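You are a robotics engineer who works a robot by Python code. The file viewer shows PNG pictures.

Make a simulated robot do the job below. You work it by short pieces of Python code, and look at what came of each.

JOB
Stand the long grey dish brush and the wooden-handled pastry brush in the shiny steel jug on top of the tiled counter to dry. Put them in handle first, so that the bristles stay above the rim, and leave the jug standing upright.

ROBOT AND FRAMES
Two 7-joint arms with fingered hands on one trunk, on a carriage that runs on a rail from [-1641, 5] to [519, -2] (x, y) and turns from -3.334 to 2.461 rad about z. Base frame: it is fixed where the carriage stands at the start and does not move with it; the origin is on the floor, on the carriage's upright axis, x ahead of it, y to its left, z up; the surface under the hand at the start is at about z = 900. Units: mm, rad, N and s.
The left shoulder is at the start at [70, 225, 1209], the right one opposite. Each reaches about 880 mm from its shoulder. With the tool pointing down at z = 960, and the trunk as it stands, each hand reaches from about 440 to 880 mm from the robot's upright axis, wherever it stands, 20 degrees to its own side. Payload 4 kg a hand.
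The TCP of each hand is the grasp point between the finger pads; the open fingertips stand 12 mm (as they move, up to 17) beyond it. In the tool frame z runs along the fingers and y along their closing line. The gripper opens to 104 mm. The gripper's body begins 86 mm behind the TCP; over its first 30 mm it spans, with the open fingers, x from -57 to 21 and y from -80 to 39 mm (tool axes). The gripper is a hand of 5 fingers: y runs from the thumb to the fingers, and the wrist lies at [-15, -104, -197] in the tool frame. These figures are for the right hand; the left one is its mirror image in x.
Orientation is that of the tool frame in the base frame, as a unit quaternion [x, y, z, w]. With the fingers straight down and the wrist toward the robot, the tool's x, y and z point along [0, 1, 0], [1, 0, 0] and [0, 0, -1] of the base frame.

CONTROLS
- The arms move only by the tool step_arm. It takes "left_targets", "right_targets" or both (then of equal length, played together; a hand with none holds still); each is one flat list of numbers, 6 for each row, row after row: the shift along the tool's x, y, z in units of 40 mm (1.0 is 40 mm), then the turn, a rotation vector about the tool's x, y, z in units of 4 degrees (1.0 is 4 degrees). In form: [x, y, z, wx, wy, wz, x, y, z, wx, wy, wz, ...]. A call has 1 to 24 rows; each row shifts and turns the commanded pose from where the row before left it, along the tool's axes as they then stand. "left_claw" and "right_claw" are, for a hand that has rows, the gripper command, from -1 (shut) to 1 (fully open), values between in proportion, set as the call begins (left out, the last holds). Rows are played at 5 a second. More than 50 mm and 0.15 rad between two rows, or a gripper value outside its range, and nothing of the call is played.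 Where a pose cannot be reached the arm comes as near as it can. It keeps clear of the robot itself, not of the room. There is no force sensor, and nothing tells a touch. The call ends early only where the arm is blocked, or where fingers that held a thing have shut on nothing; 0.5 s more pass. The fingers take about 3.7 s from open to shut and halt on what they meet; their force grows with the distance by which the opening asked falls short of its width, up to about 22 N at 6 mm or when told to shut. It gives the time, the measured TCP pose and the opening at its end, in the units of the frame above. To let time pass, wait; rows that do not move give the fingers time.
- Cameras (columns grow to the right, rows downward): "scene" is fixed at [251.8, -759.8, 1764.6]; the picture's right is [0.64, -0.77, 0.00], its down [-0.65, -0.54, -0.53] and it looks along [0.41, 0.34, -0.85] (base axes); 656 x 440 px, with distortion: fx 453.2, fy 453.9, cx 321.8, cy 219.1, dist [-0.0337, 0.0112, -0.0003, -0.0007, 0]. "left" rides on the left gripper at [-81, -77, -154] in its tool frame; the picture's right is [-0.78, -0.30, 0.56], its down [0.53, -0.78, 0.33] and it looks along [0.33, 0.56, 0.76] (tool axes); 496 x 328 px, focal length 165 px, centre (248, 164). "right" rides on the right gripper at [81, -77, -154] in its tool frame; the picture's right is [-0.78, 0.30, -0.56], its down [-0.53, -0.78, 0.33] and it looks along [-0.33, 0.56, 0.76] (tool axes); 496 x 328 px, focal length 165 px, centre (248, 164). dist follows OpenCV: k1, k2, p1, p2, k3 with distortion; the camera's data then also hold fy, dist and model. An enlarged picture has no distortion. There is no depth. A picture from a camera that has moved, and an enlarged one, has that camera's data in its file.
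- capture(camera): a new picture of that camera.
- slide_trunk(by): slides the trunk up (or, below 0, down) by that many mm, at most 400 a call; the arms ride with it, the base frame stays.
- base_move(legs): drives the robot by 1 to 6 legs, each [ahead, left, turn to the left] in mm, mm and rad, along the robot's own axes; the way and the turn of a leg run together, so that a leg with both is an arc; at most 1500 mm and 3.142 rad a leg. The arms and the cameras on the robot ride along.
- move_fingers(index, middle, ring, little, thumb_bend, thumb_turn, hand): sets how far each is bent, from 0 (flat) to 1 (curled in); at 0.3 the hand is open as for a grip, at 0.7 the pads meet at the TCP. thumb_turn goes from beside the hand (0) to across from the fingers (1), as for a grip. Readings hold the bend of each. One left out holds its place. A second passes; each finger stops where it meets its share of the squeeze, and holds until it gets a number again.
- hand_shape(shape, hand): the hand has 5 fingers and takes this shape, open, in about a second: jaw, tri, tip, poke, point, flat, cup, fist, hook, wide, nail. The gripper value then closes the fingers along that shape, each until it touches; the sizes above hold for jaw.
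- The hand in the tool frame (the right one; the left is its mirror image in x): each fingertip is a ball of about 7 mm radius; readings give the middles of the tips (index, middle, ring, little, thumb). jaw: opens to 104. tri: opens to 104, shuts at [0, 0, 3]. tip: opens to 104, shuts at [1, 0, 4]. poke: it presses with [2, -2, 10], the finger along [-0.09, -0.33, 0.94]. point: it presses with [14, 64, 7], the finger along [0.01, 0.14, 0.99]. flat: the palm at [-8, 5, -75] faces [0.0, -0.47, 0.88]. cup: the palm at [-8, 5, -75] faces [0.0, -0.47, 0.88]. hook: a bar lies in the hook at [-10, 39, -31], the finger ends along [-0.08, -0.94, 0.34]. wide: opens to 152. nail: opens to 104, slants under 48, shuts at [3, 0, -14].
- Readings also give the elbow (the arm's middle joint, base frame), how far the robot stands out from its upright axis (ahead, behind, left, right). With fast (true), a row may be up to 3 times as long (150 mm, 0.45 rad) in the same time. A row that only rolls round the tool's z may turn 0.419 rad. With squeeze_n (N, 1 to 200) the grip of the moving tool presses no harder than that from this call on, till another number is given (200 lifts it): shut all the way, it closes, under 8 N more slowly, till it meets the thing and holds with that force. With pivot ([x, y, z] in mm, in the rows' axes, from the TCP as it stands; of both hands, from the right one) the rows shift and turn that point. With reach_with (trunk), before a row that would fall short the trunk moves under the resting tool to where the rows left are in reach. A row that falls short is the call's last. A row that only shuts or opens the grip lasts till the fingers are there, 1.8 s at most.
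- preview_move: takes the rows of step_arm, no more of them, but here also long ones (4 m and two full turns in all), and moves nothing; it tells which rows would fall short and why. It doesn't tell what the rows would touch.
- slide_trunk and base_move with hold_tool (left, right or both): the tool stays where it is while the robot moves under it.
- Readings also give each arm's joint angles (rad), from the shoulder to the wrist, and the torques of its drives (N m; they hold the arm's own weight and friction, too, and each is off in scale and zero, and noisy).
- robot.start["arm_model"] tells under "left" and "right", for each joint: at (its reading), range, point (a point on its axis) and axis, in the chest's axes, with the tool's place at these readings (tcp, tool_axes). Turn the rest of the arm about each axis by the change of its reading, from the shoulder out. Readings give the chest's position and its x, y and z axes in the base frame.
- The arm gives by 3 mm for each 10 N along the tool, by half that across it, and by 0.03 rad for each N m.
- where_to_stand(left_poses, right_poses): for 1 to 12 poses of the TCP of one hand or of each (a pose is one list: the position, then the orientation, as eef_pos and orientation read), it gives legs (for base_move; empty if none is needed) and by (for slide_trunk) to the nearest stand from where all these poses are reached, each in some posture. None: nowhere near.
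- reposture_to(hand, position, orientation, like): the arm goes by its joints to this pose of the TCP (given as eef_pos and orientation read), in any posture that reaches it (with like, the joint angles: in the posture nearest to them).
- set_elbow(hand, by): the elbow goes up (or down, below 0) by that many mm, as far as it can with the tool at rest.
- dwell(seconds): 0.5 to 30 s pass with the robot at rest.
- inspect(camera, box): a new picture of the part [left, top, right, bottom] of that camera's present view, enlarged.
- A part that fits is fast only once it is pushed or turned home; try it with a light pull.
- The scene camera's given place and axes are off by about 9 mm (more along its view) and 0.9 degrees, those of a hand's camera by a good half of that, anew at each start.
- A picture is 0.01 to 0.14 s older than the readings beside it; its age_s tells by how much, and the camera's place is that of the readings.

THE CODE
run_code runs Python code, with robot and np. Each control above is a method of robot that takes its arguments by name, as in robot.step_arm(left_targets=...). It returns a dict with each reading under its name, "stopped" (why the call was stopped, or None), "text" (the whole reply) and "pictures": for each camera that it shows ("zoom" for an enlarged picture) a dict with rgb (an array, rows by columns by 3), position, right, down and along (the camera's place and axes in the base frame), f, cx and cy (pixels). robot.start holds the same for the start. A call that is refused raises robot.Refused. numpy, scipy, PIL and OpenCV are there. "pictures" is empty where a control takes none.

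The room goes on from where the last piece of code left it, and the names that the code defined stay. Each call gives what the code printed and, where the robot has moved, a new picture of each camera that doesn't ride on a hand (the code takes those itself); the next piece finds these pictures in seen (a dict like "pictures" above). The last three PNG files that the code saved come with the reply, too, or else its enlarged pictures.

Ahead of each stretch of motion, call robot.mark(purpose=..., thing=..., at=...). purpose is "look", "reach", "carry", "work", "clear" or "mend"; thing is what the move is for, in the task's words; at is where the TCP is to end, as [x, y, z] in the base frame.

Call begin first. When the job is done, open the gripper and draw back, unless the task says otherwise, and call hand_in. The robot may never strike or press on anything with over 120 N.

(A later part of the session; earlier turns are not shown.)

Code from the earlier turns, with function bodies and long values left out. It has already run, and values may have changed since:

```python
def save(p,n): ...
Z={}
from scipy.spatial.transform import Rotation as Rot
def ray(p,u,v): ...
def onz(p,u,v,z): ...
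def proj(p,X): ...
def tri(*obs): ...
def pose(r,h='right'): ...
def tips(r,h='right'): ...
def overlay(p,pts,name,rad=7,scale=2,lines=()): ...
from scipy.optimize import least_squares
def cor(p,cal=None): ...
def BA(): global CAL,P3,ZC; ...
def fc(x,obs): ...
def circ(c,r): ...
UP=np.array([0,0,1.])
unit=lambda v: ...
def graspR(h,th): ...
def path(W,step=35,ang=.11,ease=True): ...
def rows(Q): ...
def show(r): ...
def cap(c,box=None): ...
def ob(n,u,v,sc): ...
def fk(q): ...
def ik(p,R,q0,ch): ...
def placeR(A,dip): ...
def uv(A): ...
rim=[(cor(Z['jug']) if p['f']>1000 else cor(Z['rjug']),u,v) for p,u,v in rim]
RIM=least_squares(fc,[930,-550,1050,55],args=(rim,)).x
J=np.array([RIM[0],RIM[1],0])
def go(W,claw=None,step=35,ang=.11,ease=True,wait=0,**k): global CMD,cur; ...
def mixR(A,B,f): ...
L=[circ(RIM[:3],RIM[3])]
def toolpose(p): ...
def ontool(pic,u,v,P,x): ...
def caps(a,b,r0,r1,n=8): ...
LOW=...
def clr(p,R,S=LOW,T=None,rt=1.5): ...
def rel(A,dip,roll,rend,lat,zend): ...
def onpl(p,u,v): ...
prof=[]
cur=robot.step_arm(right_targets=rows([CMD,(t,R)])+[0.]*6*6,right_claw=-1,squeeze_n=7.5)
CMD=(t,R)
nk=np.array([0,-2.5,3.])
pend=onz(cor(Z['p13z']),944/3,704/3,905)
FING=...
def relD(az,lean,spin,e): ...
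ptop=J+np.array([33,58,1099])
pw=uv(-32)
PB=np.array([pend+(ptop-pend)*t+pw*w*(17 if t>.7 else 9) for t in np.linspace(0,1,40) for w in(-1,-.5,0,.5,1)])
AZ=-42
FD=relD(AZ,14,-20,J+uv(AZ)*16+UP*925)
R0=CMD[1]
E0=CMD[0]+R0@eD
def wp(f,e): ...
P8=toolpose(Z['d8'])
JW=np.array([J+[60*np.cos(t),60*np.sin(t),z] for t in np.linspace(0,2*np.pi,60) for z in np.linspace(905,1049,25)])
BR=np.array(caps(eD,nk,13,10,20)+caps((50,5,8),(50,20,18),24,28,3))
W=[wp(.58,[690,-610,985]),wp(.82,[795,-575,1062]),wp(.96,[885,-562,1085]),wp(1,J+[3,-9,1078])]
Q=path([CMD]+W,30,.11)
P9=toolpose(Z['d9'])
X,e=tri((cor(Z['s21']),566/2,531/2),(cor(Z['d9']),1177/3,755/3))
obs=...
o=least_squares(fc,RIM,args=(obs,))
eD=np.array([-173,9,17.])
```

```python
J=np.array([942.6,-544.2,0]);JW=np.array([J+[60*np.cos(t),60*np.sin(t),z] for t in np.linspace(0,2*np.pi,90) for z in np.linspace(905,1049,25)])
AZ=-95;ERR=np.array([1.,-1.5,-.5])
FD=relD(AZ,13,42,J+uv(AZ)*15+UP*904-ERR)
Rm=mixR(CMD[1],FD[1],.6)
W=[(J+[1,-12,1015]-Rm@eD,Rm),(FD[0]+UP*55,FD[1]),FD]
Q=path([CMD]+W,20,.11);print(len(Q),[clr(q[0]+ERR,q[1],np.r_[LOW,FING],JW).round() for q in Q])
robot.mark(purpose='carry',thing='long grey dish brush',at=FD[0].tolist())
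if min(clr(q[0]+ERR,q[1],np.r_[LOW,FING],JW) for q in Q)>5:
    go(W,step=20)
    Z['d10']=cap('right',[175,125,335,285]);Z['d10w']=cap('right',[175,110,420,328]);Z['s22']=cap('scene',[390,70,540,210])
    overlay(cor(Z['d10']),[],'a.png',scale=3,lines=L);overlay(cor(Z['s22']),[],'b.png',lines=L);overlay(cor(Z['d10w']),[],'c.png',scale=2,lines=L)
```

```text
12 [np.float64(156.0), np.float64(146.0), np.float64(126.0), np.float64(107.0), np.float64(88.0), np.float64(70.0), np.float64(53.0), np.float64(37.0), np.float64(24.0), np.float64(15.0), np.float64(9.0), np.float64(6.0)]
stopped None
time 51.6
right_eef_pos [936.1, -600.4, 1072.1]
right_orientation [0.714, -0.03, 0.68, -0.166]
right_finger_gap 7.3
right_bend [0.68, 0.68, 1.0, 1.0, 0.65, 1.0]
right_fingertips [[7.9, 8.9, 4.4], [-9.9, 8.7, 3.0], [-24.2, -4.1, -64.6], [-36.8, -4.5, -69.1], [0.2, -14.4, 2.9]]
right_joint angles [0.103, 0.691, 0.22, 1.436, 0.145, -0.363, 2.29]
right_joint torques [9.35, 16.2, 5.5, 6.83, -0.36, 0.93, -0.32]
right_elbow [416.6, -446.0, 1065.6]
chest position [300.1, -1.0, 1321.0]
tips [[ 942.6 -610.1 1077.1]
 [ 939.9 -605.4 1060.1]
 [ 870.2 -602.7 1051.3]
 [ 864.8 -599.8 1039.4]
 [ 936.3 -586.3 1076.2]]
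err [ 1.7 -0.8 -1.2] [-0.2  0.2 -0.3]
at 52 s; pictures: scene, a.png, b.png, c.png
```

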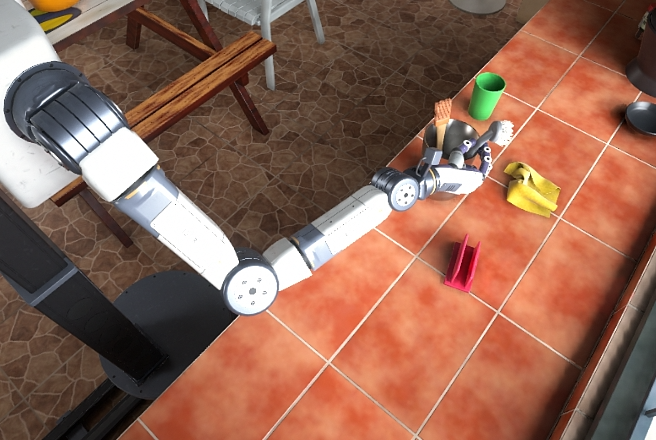

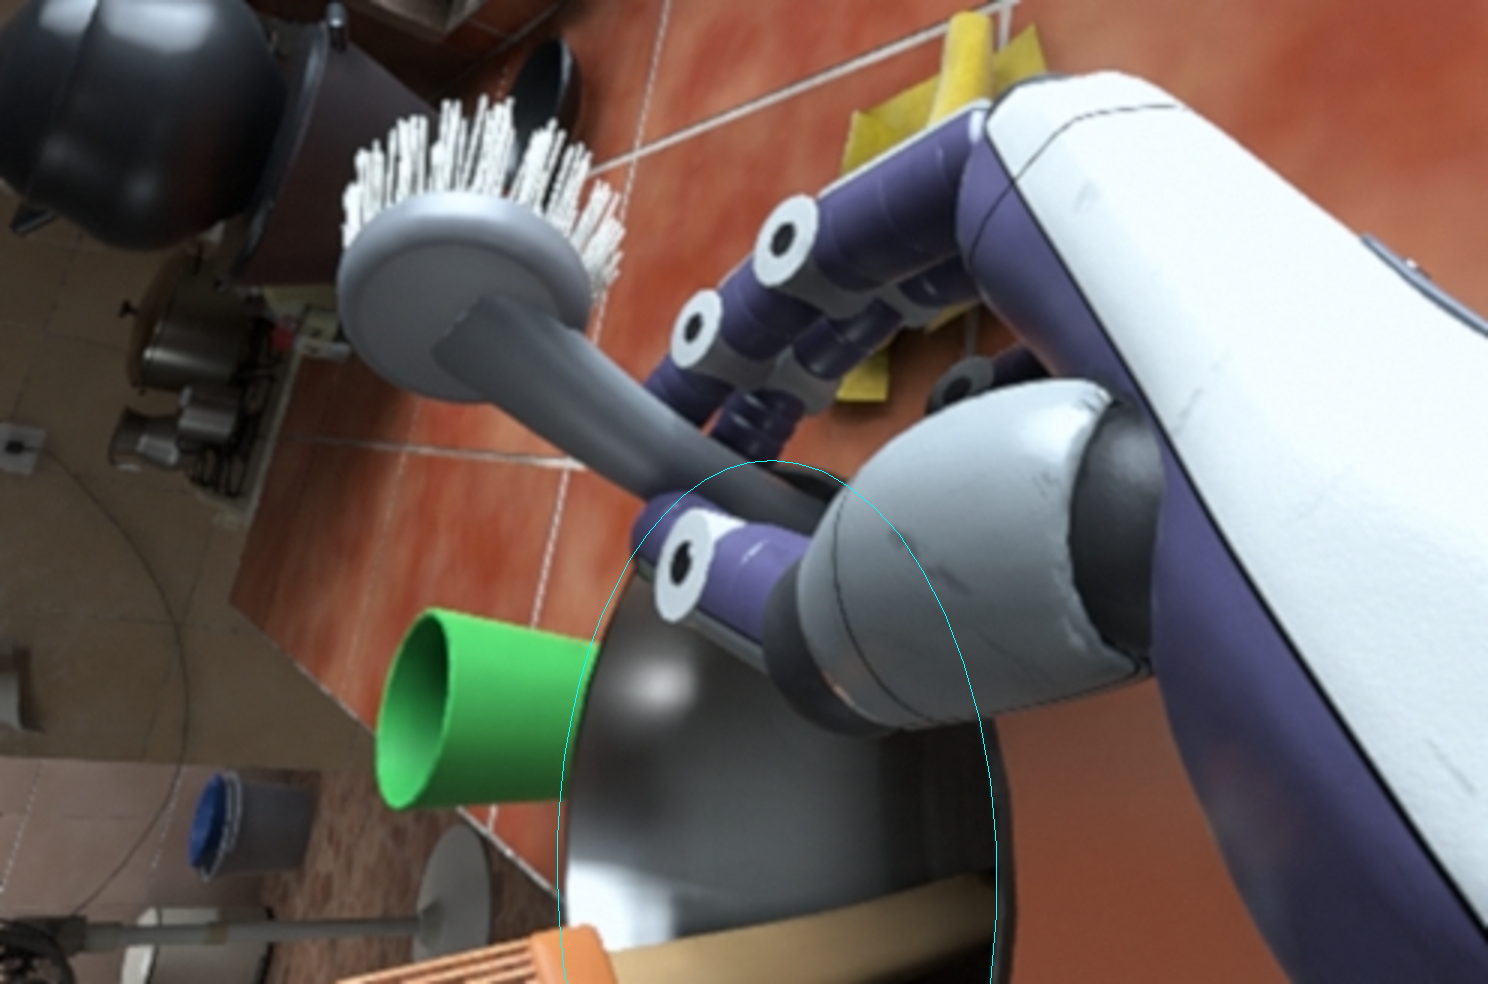

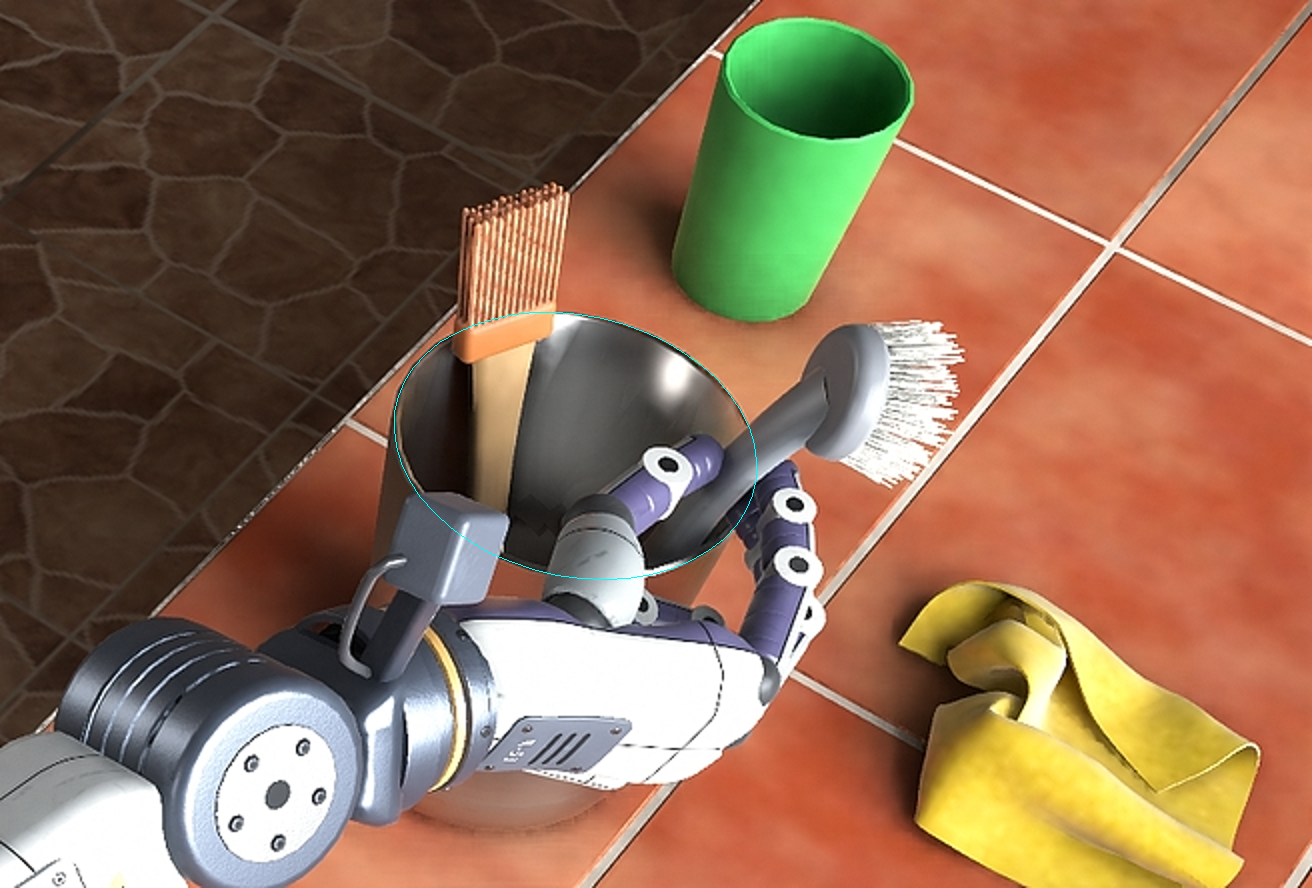

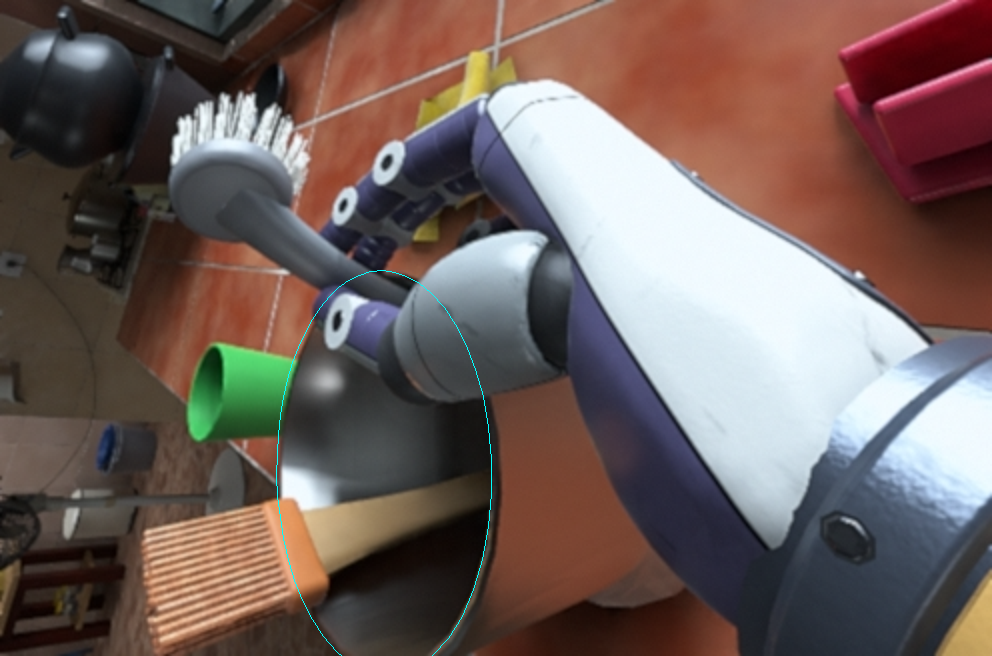

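```python
robot.mark(purpose='clear',thing='long grey dish brush',at=[790,-610,1170])
cur=robot.step_arm(right_targets=[0.]*6,right_claw=48/52-1);show(cur)
Z['d11w']=cap('right',[175,110,420,328]);Z['s23']=cap('scene',[390,70,540,210])
overlay(cor(Z['s23']),[],'b.png',lines=L);overlay(cor(Z['d11w']),[],'c.png',scale=3)
```

```text
stopped None
time 53.4
right_eef_pos [936.2, -600.4, 1072.2]
right_orientation [0.714, -0.03, 0.68, -0.165]
right_finger_gap 47.8
right_bend [0.51, 0.51, 0.95, 0.96, 0.51, 1.0]
right_fingertips [[8.0, 30.8, 4.0], [-7.5, 31.7, 2.9], [-24.7, -6.8, -56.1], [-35.5, -7.7, -61.9], [0.1, -32.2, 2.1]]
right_joint angles [0.105, 0.689, 0.22, 1.436, 0.143, -0.365, 2.29]
right_joint torques [8.3, 16.77, 5.68, 7.38, -0.28, 0.85, -0.34]
right_elbow [416.6, -446.0, 1065.6]
chest position [300.0, -1.0, 1321.0]
at 53 s; pictures: scene, b.png, c.png
```

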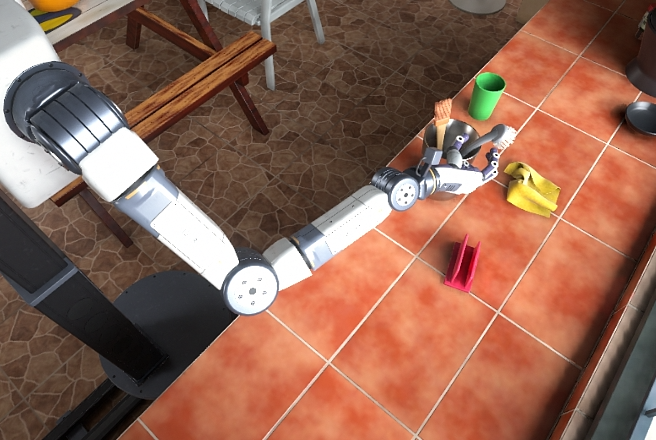

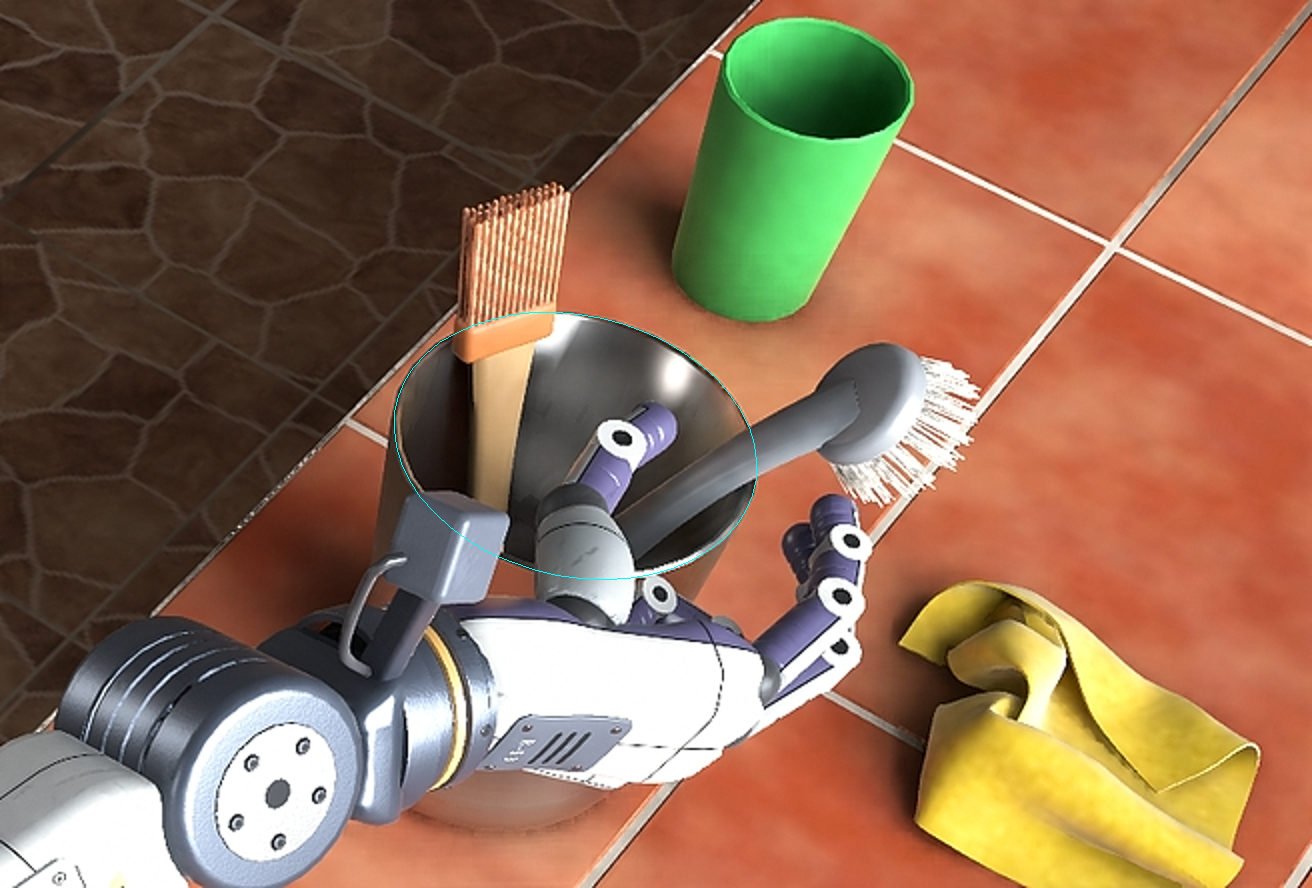

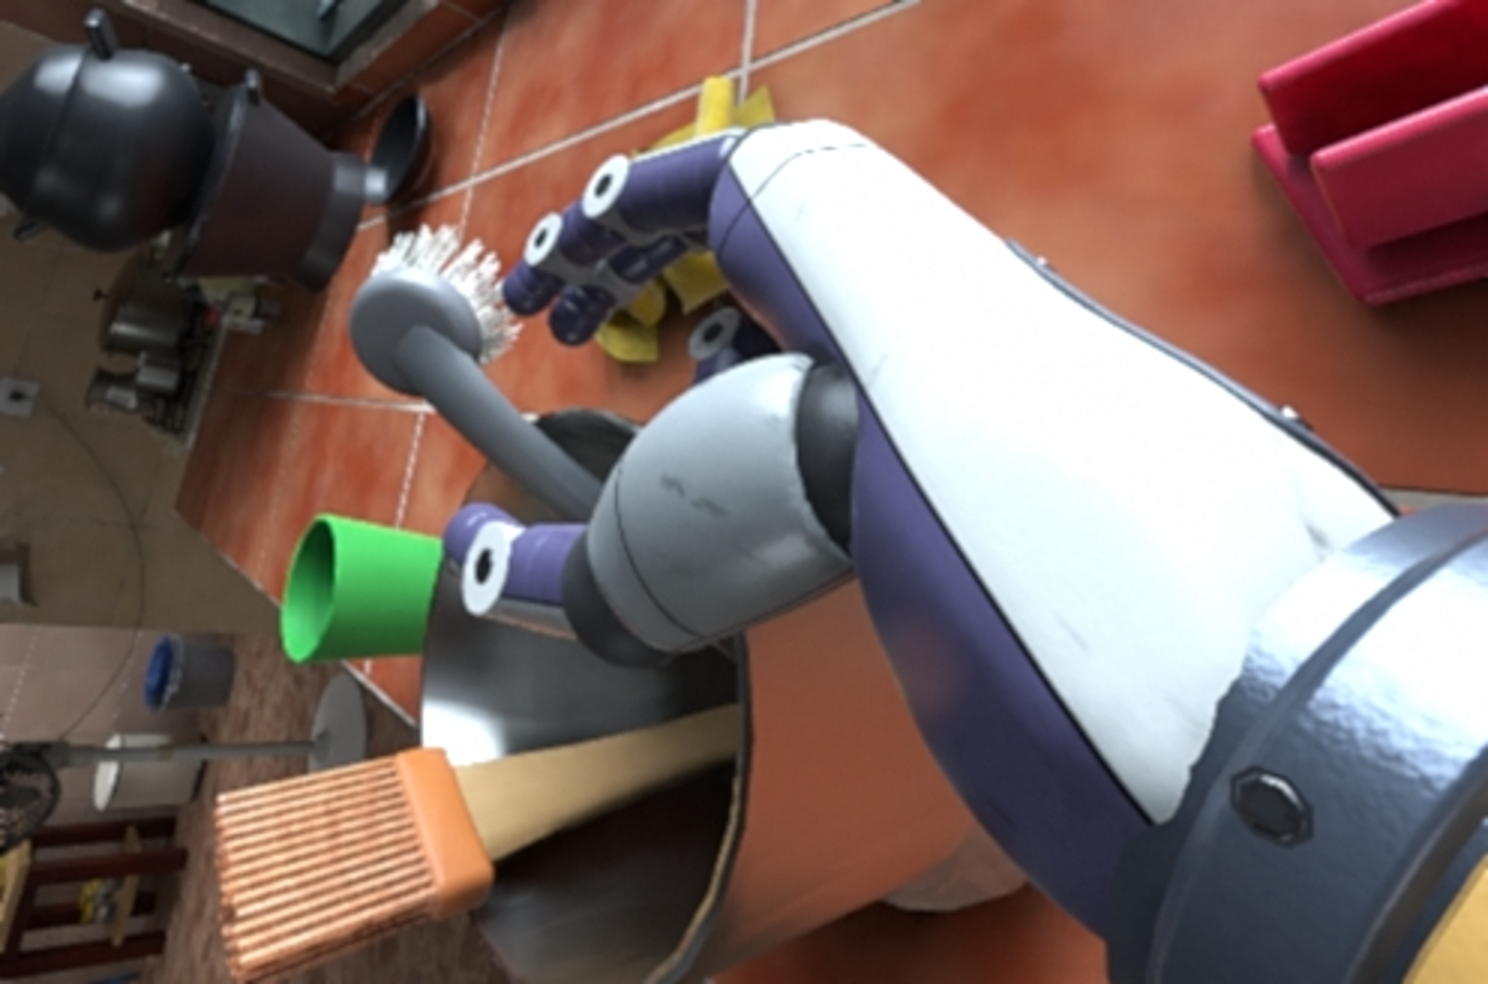

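```python
p,R=CMD;u=unit(R[:,2]*[1,1,0]);t=p-u*150+UP*60
robot.mark(purpose='clear',thing='long grey dish brush',at=t.tolist())
go([(p-u*45+UP*4,R),(t,R)],claw=1,step=22)
Z['f1']=cap('right');c=cor(Z['f1']);m=proj(c,J+UP*1050);print(m)
Z['f1z']=cap('right',[max(0,m[0]-80),m[1]-85,m[0]+80,min(328,m[1]+70)]);Z['s24']=cap('scene',[390,70,540,210])
overlay(cor(Z['s24']),[],'b.png',lines=L);overlay(cor(Z['f1z']),[],'c.png',scale=3)
```

```text
stopped None
time 55.7
right_eef_pos [788.6, -631.1, 1132.7]
right_orientation [0.712, -0.028, 0.68, -0.17]
right_finger_gap 102.8
right_bend [0.31, 0.3, 0.95, 0.96, 0.3, 0.97]
right_fingertips [[9.3, 57.6, 3.0], [-8.0, 58.7, 4.4], [-24.7, -6.8, -56.1], [-37.3, -8.0, -61.3], [-0.2, -60.2, 2.3]]
right_joint angles [-0.546, 0.815, 0.67, 1.834, 0.398, -0.374, 2.354]
right_joint torques [1.52, 16.33, 7.75, 4.76, -0.24, 0.86, -0.35]
right_elbow [266.0, -481.4, 1120.9]
chest position [300.3, 0.0, 1319.0]
tips [[ 803.2 -687.2 1125.4]
 [ 803.6 -683.2 1108.5]
 [ 730.6 -629.5 1111.8]
 [ 724.4 -626.  1100.2]
 [ 779.3 -574.  1149.4]]
err [ 1.1 -1.3 -0.6] [-0.  -0.   0.2]
[231.5 248.6]
at 56 s; pictures: scene, b.png, c.png
```

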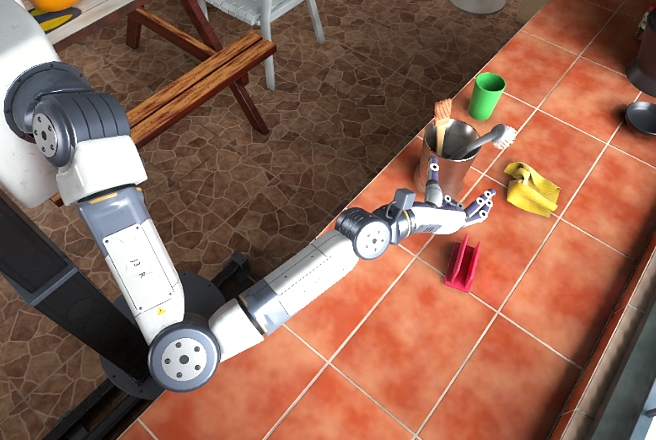

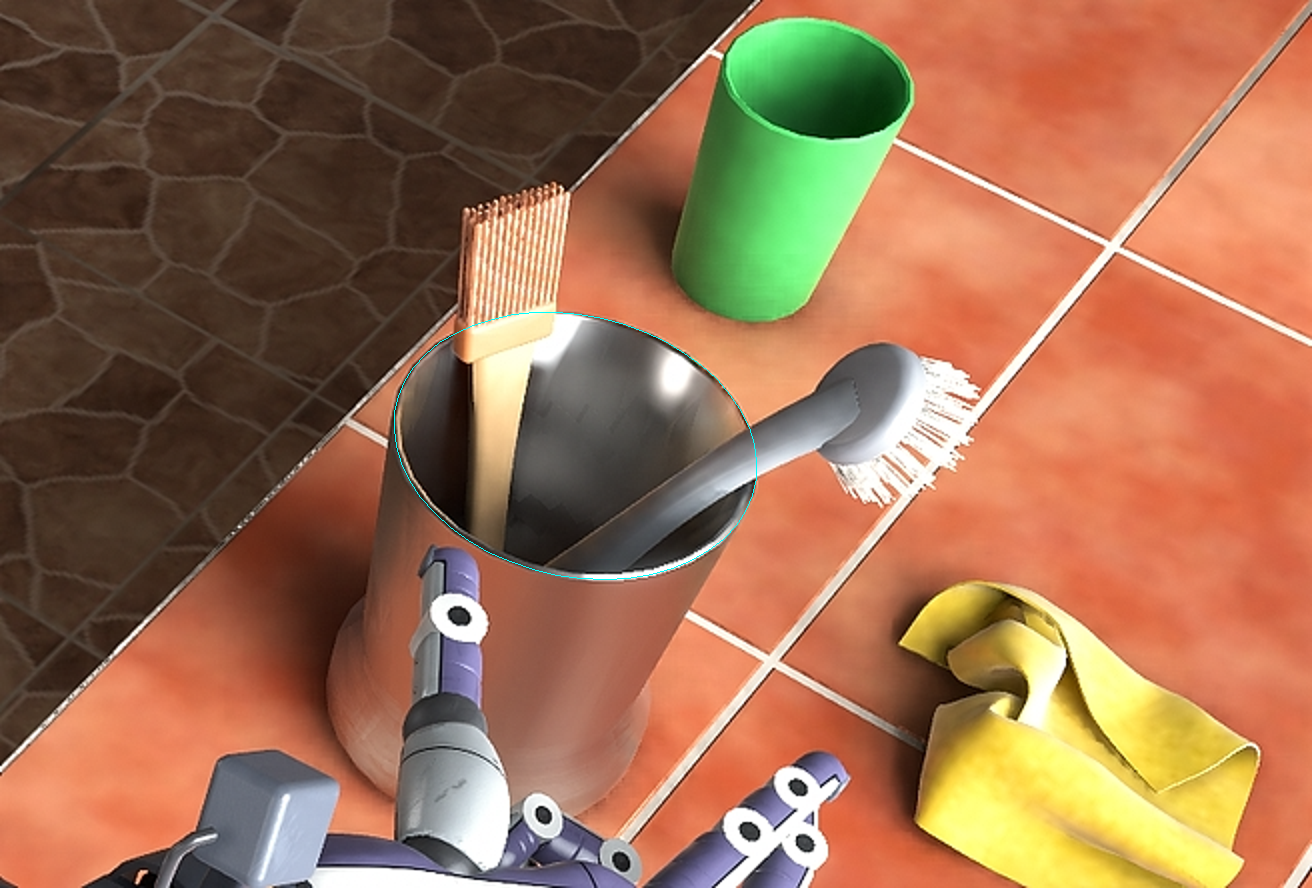

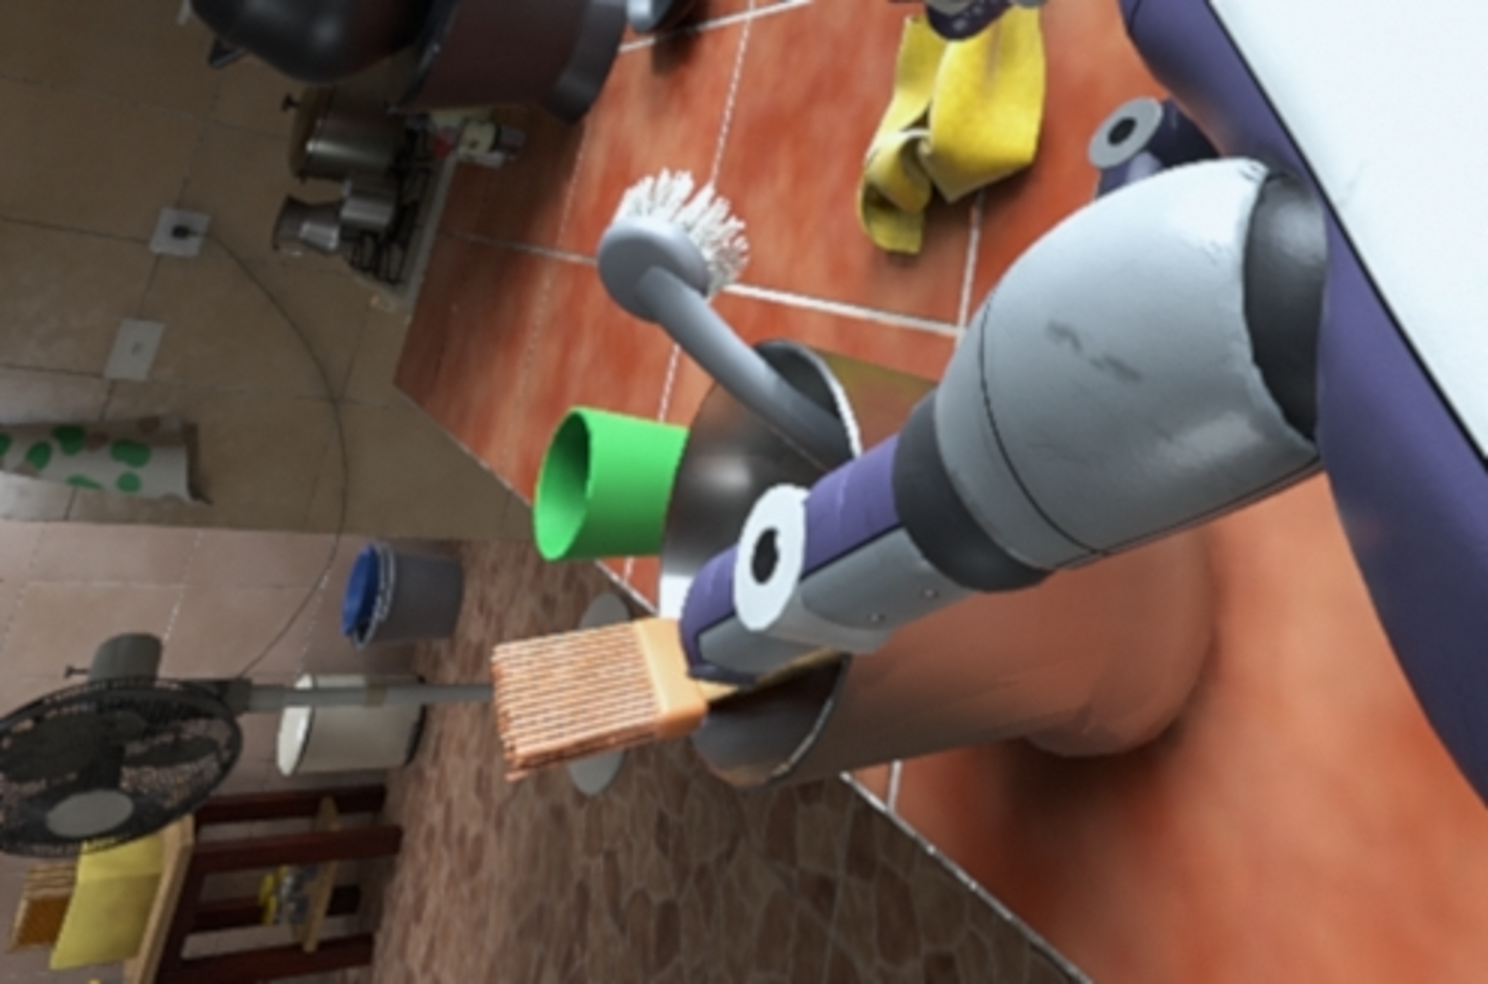

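```python
def T(*o):return tri(*[(cor(Z[n]),u/sc-.5,v/sc-.5) for n,u,v,sc in o])
X,e=T(('s24',857,398,2),('d11w',407,337,3),('f1z',644,277,3));print('dt',X-J,e);dtF=X
c=cor(Z['p1a']);hD0=unit((P3['dt']-P3['dh'])*[1,1,0]);n0=np.cross(hD0,UP);O0=P3['dh']*[1,1,0]
# bristle-tip ring in the brush's own frame, from the first pictures
ob_=[('d1',197,378),('d1',198,432),('d1',215,472),('d1',245,496),('d1',288,530),('d1',350,522),('d1',207,340),('d1',252,285),('p1a',905,283),('p1a',882,235),('p1a',915,92),('p1a',890,125)]
def ringpts(x):
    t=np.linspace(0,2*np.pi,360);return np.c_[x[0]+x[2]*np.cos(t)*np.cos(x[3]),x[2]*np.sin(t),x[1]+x[2]*np.cos(t)*np.sin(x[3])]
def f(x):
    B=ringpts(x);Xw=O0+UP*900+B@np.array([hD0,-n0,UP]);r=[]
    for n,u,v in ob_:
        o,d=ray(cor(Z[n]),u/3,v/3);r.append(np.linalg.norm(np.cross(Xw-o,d),axis=1).min())
    return r
o=least_squares(f,[216,3,28,0]);print(o.x,o.fun);B=ringpts(o.x)
ln=np.array([[a,0,b-900] for a,b in prof]);ln=np.array([np.interp(np.arange(-10,210),ln[:,0],ln[:,k]) for k in range(3)]).T
oc=[('s24',785,435,2),('s24',700,490,2),('s24',620,548,2),('d11w',480,410,3),('d11w',570,490,3),('f1z',715,345,3),('f1z',820,437,3)]
ot=[('s24',882,504,2),('s24',935,487,2),('s24',978,418,2),('s24',968,378,2),('f1z',747,250,3),('f1z',688,172,3),('f1z',730,207,3),('d11w',520,328,3),('d11w',450,227,3)]
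az=uv(-50);h=UP*.78+az*.62;up=-az*.78+UP*.62;Ri=np.column_stack([h,np.cross(up,h),up]);Ri=Rot.from_matrix(Ri).as_matrix()
def W_(x,Pn):return dtF+x[:3]+(Pn-[213,0,35])@(Rot.from_rotvec(x[3:]).as_matrix()@Ri).T
def g(x):
    r=list(x[:3]/2)
    for S_,Pn in((oc,ln),(ot,B)):
        for n,u,v,sc in S_:
            o,d=ray(cor(Z[n]),u/sc,v/sc);r.append(np.linalg.norm(np.cross(W_(x,Pn)-o,d),axis=1).min())
    return r
o=least_squares(g,np.zeros(6),x_scale=[1,1,1,.01,.01,.01]);print(o.fun);xF=o.x
Ew=W_(o.x,np.array([[-11,0,6.5]]))[0];Bw=W_(o.x,B);print('end',Ew-J,'bristle z',Bw[:,2].min(),Bw[:,2].mean(),'lean',np.degrees(np.arccos(unit(dtF-Ew)[2])))
print('pastry root',T(('s24',553,303,2),('d11w',398,755,3),('f1z',637,622,3)))
overlay(cor(Z['s24']),[],'b.png',lines=[Bw,W_(o.x,ln)]);overlay(cor(Z['f1z']),[],'c.png',scale=3,lines=[Bw,W_(o.x,ln)]+L)
```

```text
dt [  42.1  -72.7 1086.2] [0.9 0.9 0.2]
[215.    4.6  26.4   0.1] [0.3 0.2 0.5 0.4 1.5 0.4 0.2 0.2 1.  0.5 0.2 0.3]
[0.  0.6 0.4 1.  0.8 0.2 0.3 0.2 0.6 0.8 1.4 0.3 0.4 0.2 0.2 1.  0.5 0.6
 0.5]
end [-43.2  31.6 905.1] bristle z 1047.2335798833294 1067.5733851295488 lean 36.637691141190565
pastry root (array([ 985. , -508.2, 1060.8]), array([0.6, 0.5, 0.8]))
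at 56 s; pictures: b.png, c.png
```

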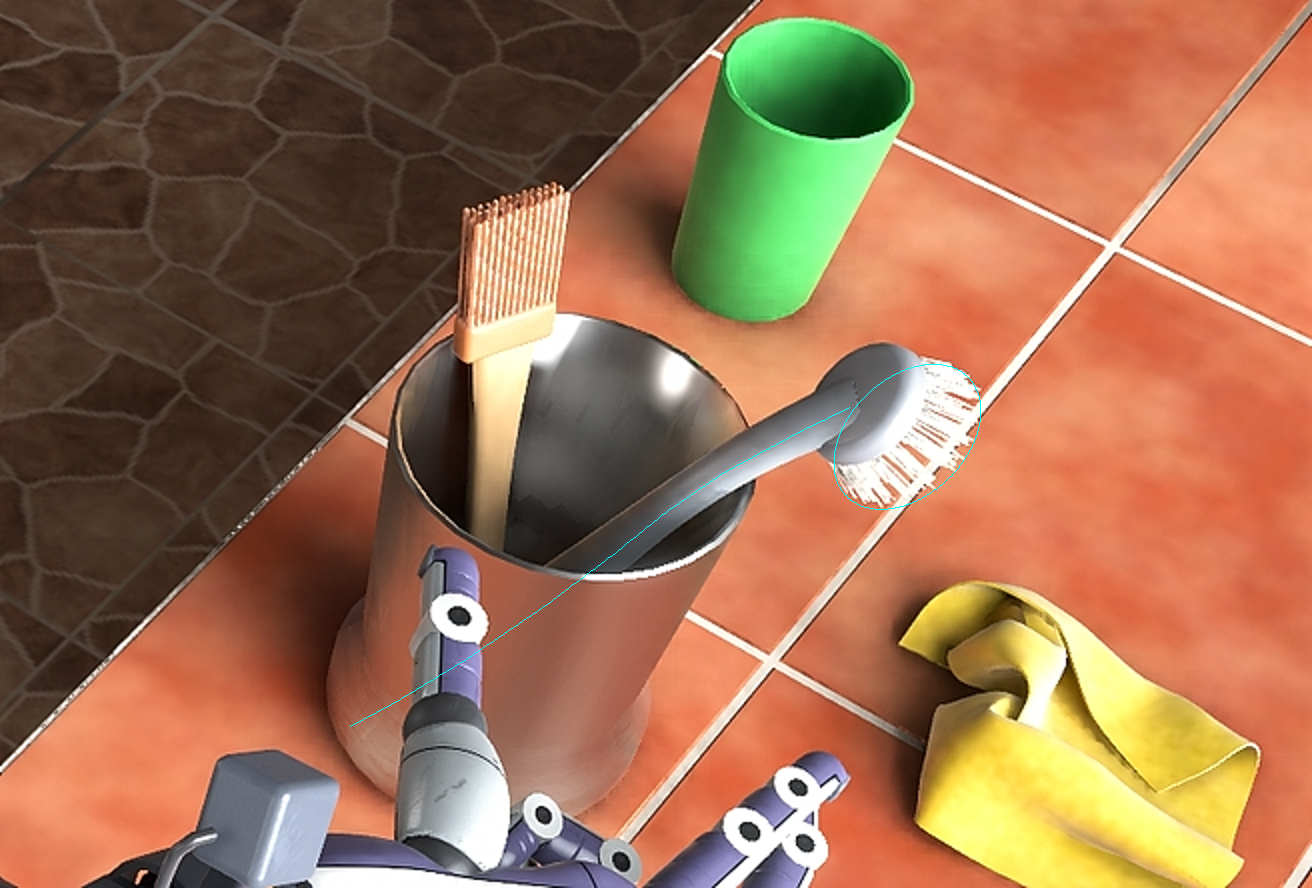

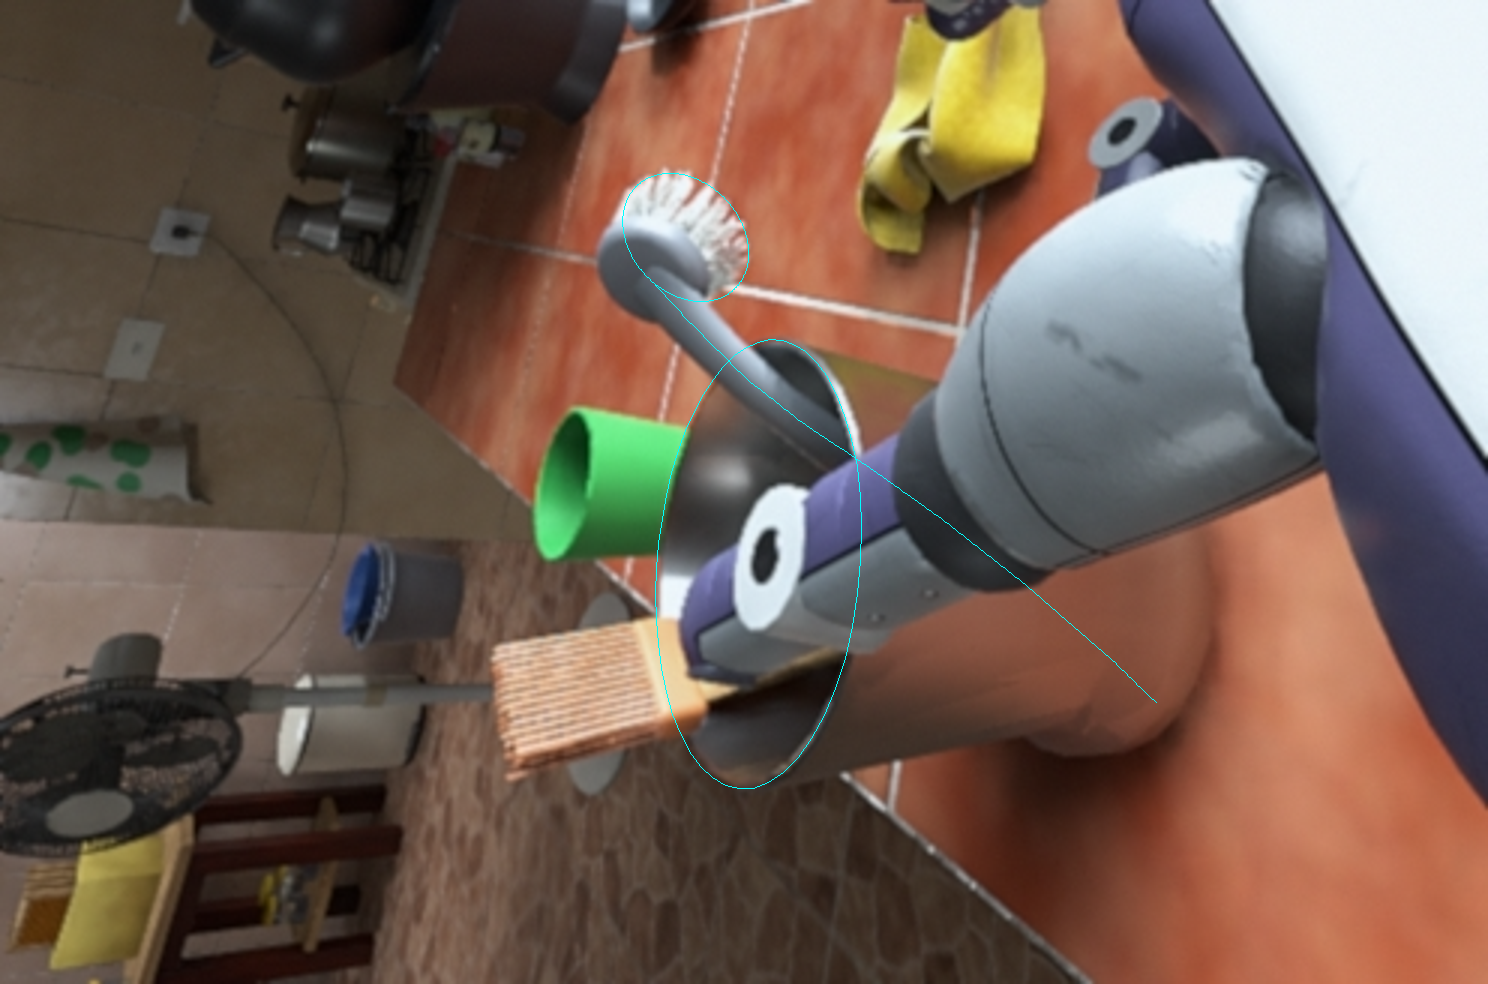

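```python
RB=Rot.from_rotvec(xF[3:]).as_matrix()@Ri
print('ring tilt',np.degrees(np.arctan2(B[0,2]-B[180,2],B[0,0]-B[180,0])))
x=RB@unit([1,0,.04]);y=-RB@unit([-.04,0,1]);Rh=np.column_stack([x,y,np.cross(x,y)]);print(Rh*100)
hc=W_(xF,np.array([[216,0,19.]]))[0];gh=hc-Rh@[0,0,3];print(gh)
toT=lambda Pn:(W_(xF,np.array(Pn,float))-gh)@Rh
eH=toT([[-11,0,6.5]])[0];lnT=toT(ln);print(eH)
FO=np.array(caps((0,-38,3),(0,-48,-22),9,10)+caps((0,-48,-22),(0,-52,-52),10,14)+caps((0,-52,-52),(0,-35,-95),17,18)+sum([caps((x,38,4),(x,46,-35),8,10)+caps((x,46,-35),(x,30,-75),10,11) for x in(9,-9)],[]))
DB=np.r_[W_(xF,B[::10]),W_(xF,np.array([[215+21*np.cos(t),21*np.sin(t),33] for t in np.linspace(0,6.28,30)])),W_(xF,ln[::4]+[0,0,5])]
Wg=[(gh-Rh[:,2]*100+UP*8,mixR(CMD[1],Rh,.85)),(gh-Rh[:,2]*48,Rh),(gh,Rh)]
Q=path([CMD]+Wg,25)
print([(clr(*q,np.r_[LOW,FO],JW).round(),clr(*q,np.r_[LOW,FO],DB,0).round()) for q in Q])
print(robot.preview_move(right_targets=rows(Q))['text'])
```

```text
ring tilt 3.8193165835387064
[[ 42.2  49.7  75.8]
 [-50.7 -56.4  65.2]
 [ 75.1 -66.    1.3]]
[ 991.4 -627.8 1078.1]
[-227.3    3.4    3. ]
[(np.float64(132.0), np.float64(169.0)), (np.float64(127.0), np.float64(160.0)), (np.float64(118.0), np.float64(143.0)), (np.float64(110.0), np.float64(130.0)), (np.float64(102.0), np.float64(114.0)), (np.float64(95.0), np.float64(98.0)), (np.float64(88.0), np.float64(84.0)), (np.float64(81.0), np.float64(71.0)), (np.float64(71.0), np.float64(53.0)), (np.float64(56.0), np.float64(31.0)), (np.float64(48.0), np.float64(17.0)), (np.float64(35.0), np.float64(15.0)), (np.float64(26.0), np.float64(12.0))]
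every row is in reach
right fingertips at the last pose, as now bent (base frame): [[1027.0, -664.0, 1046.0], [1022.0, -655.0, 1032.0], [936.0, -649.0, 1062.0], [927.0, -645.0, 1054.0], [964.0, -594.0, 1117.0]]
at 56 s; pictures: scene
```

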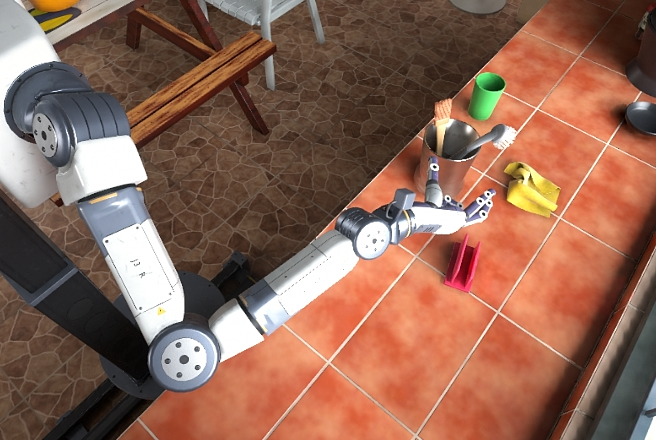

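```python
robot.mark(purpose='mend',thing='long grey dish brush',at=gh.tolist())
ERR=np.array([1.,-1.2,-.6])
go([(p-ERR,R) for p,R in Wg],claw=62/52-1,step=25)
Z['h1']=cap('right',[175,125,335,285]);Z['s25']=cap('scene',[410,80,550,200])
overlay(cor(Z['h1']),list(tips(cur)[[0,1,4]])+[hc],'a.png',scale=3,lines=[Bw]);overlay(cor(Z['s25']),list(tips(cur)[[0,1,4]]),'b.png',lines=[Bw])
```

```text
stopped None
time 59.1
right_eef_pos [991.6, -627.6, 1077.6]
right_orientation [0.704, -0.004, 0.537, -0.465]
right_finger_gap 62.6
right_bend [0.46, 0.46, 0.95, 0.96, 0.46, 0.99]
right_fingertips [[7.7, 37.9, 4.1], [-7.5, 38.5, 3.9], [-25.1, -6.9, -55.3], [-35.8, -7.8, -62.4], [0.1, -39.2, 2.8]]
right_joint angles [0.792, 0.81, 0.084, 0.506, 1.583, -0.949, 0.841]
right_joint torques [12.31, 13.91, 2.75, 7.84, 0.81, 0.26, -0.25]
right_elbow [554.2, -474.4, 1169.8]
chest position [300.4, 0.1, 1318.7]
tips [[1016.7 -650.3 1058.5]
 [1010.4 -643.1 1046.6]
 [ 935.6 -647.  1062.8]
 [ 925.2 -645.7 1055.3]
 [ 974.4 -603.6 1103.5]]
err [ 1.2 -1.  -1.1] [-0.2  0.2 -0.1]
at 59 s; pictures: scene, a.png, b.png
```

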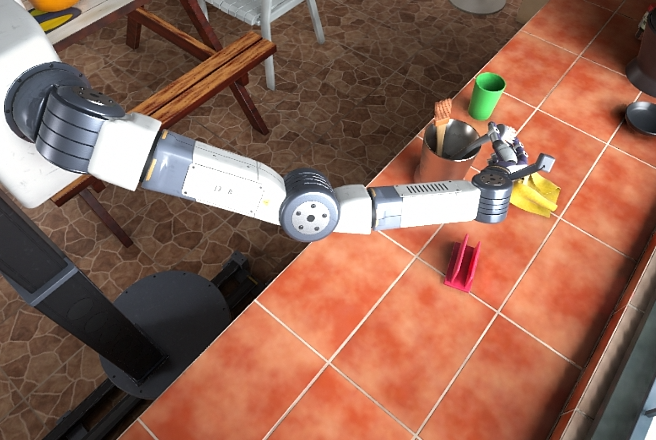

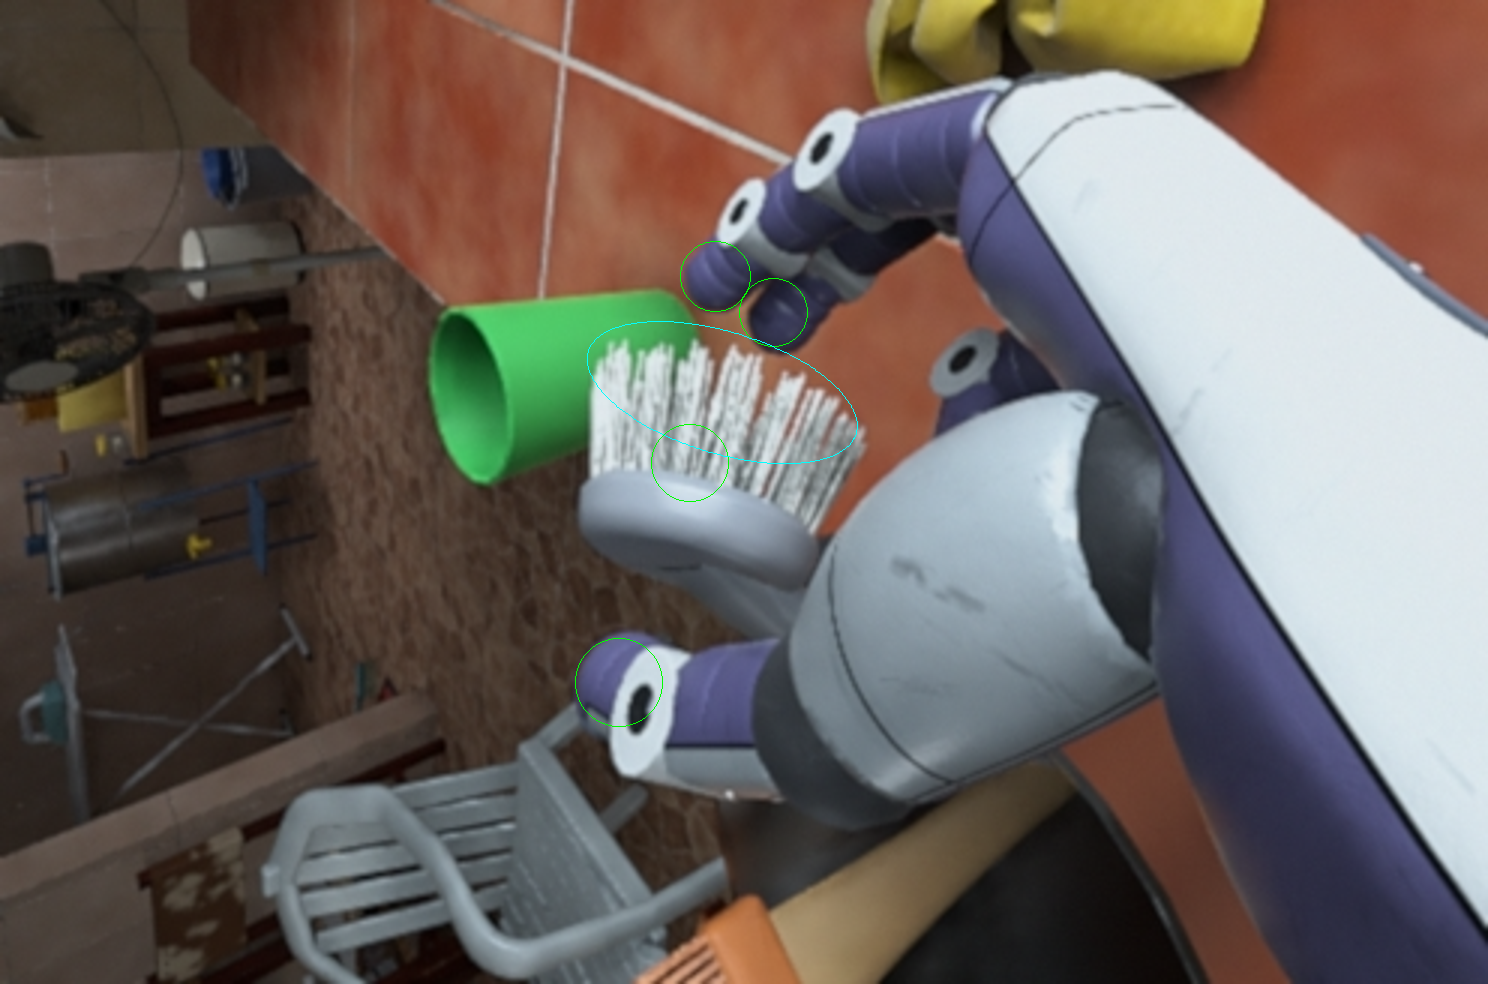

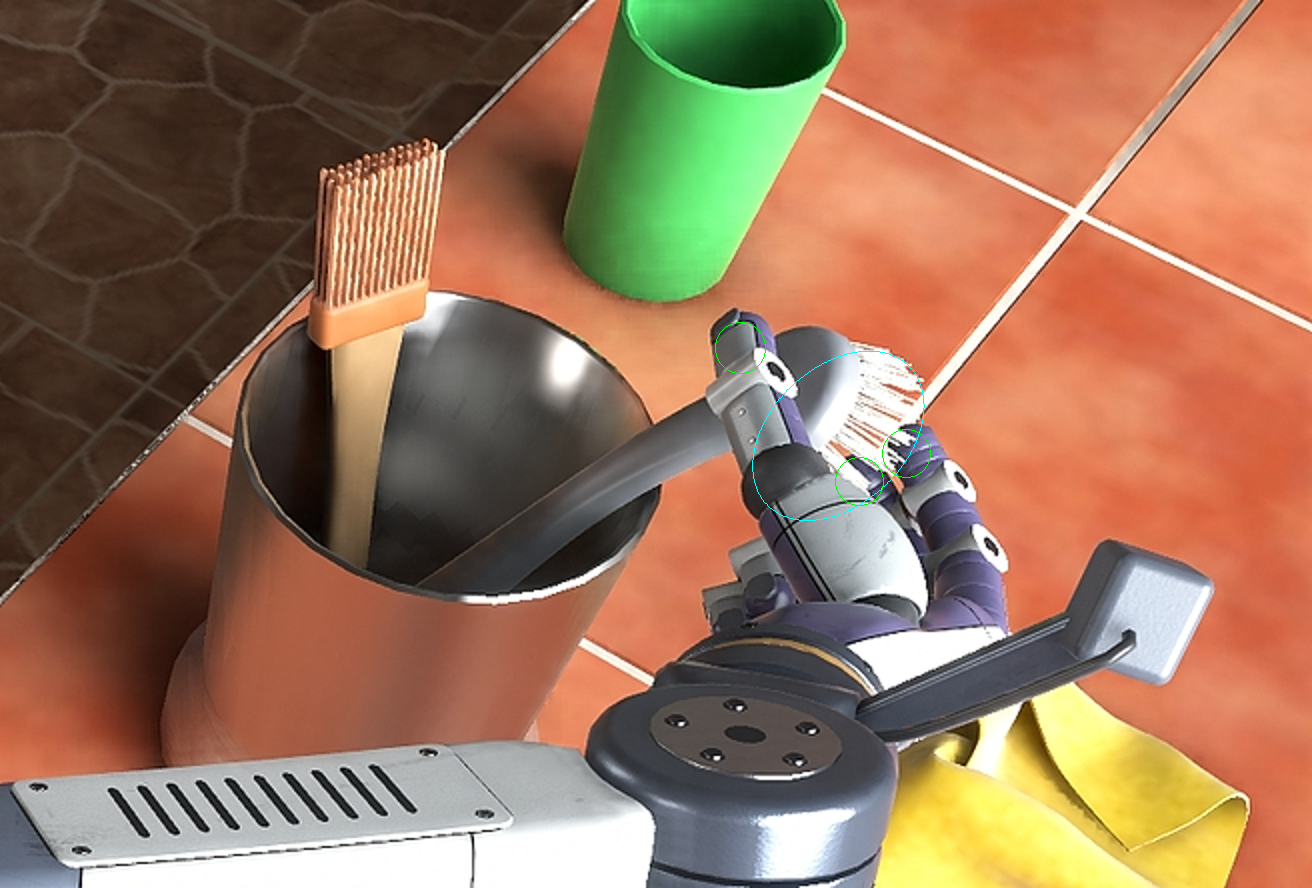

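```python
p,R=CMD;t=p+R@[0,-2,2]
cur=robot.step_arm(right_targets=rows([CMD,(t,R)])+[0.]*6*9,right_claw=-1,squeeze_n=7.5);show(cur);CMD=(t,R);rh=cur
Z['h2']=cap('right',[175,125,335,285]);Z['s26']=cap('scene',[410,80,550,200]);Z['h2w']=cap('right',[175,110,420,328])
overlay(cor(Z['h2']),[],'a.png',scale=3,lines=[Bw]);overlay(cor(Z['s26']),[],'b.png',lines=[Bw,W_(xF,ln)]);overlay(cor(Z['h2w']),[],'c.png',scale=2,lines=L)
```

```text
stopped None
time 61.6
right_eef_pos [991.5, -626.4, 1077.5]
right_orientation [0.704, -0.004, 0.537, -0.465]
right_finger_gap 24.2
right_bend [0.61, 0.61, 1.0, 1.0, 0.58, 1.0]
right_fingertips [[8.7, 17.4, 3.7], [-9.1, 19.4, 3.9], [-24.7, -6.8, -63.6], [-36.0, -7.8, -68.0], [0.2, -24.8, 2.8]]
right_joint angles [0.77, 0.81, 0.087, 0.541, 1.583, -0.944, 0.864]
right_joint torques [12.16, 14.31, 3.22, 7.87, 0.87, 0.14, -0.25]
right_elbow [546.6, -473.2, 1166.8]
chest position [300.2, -0.2, 1318.7]
at 62 s; pictures: scene, a.png, b.png, c.png
```

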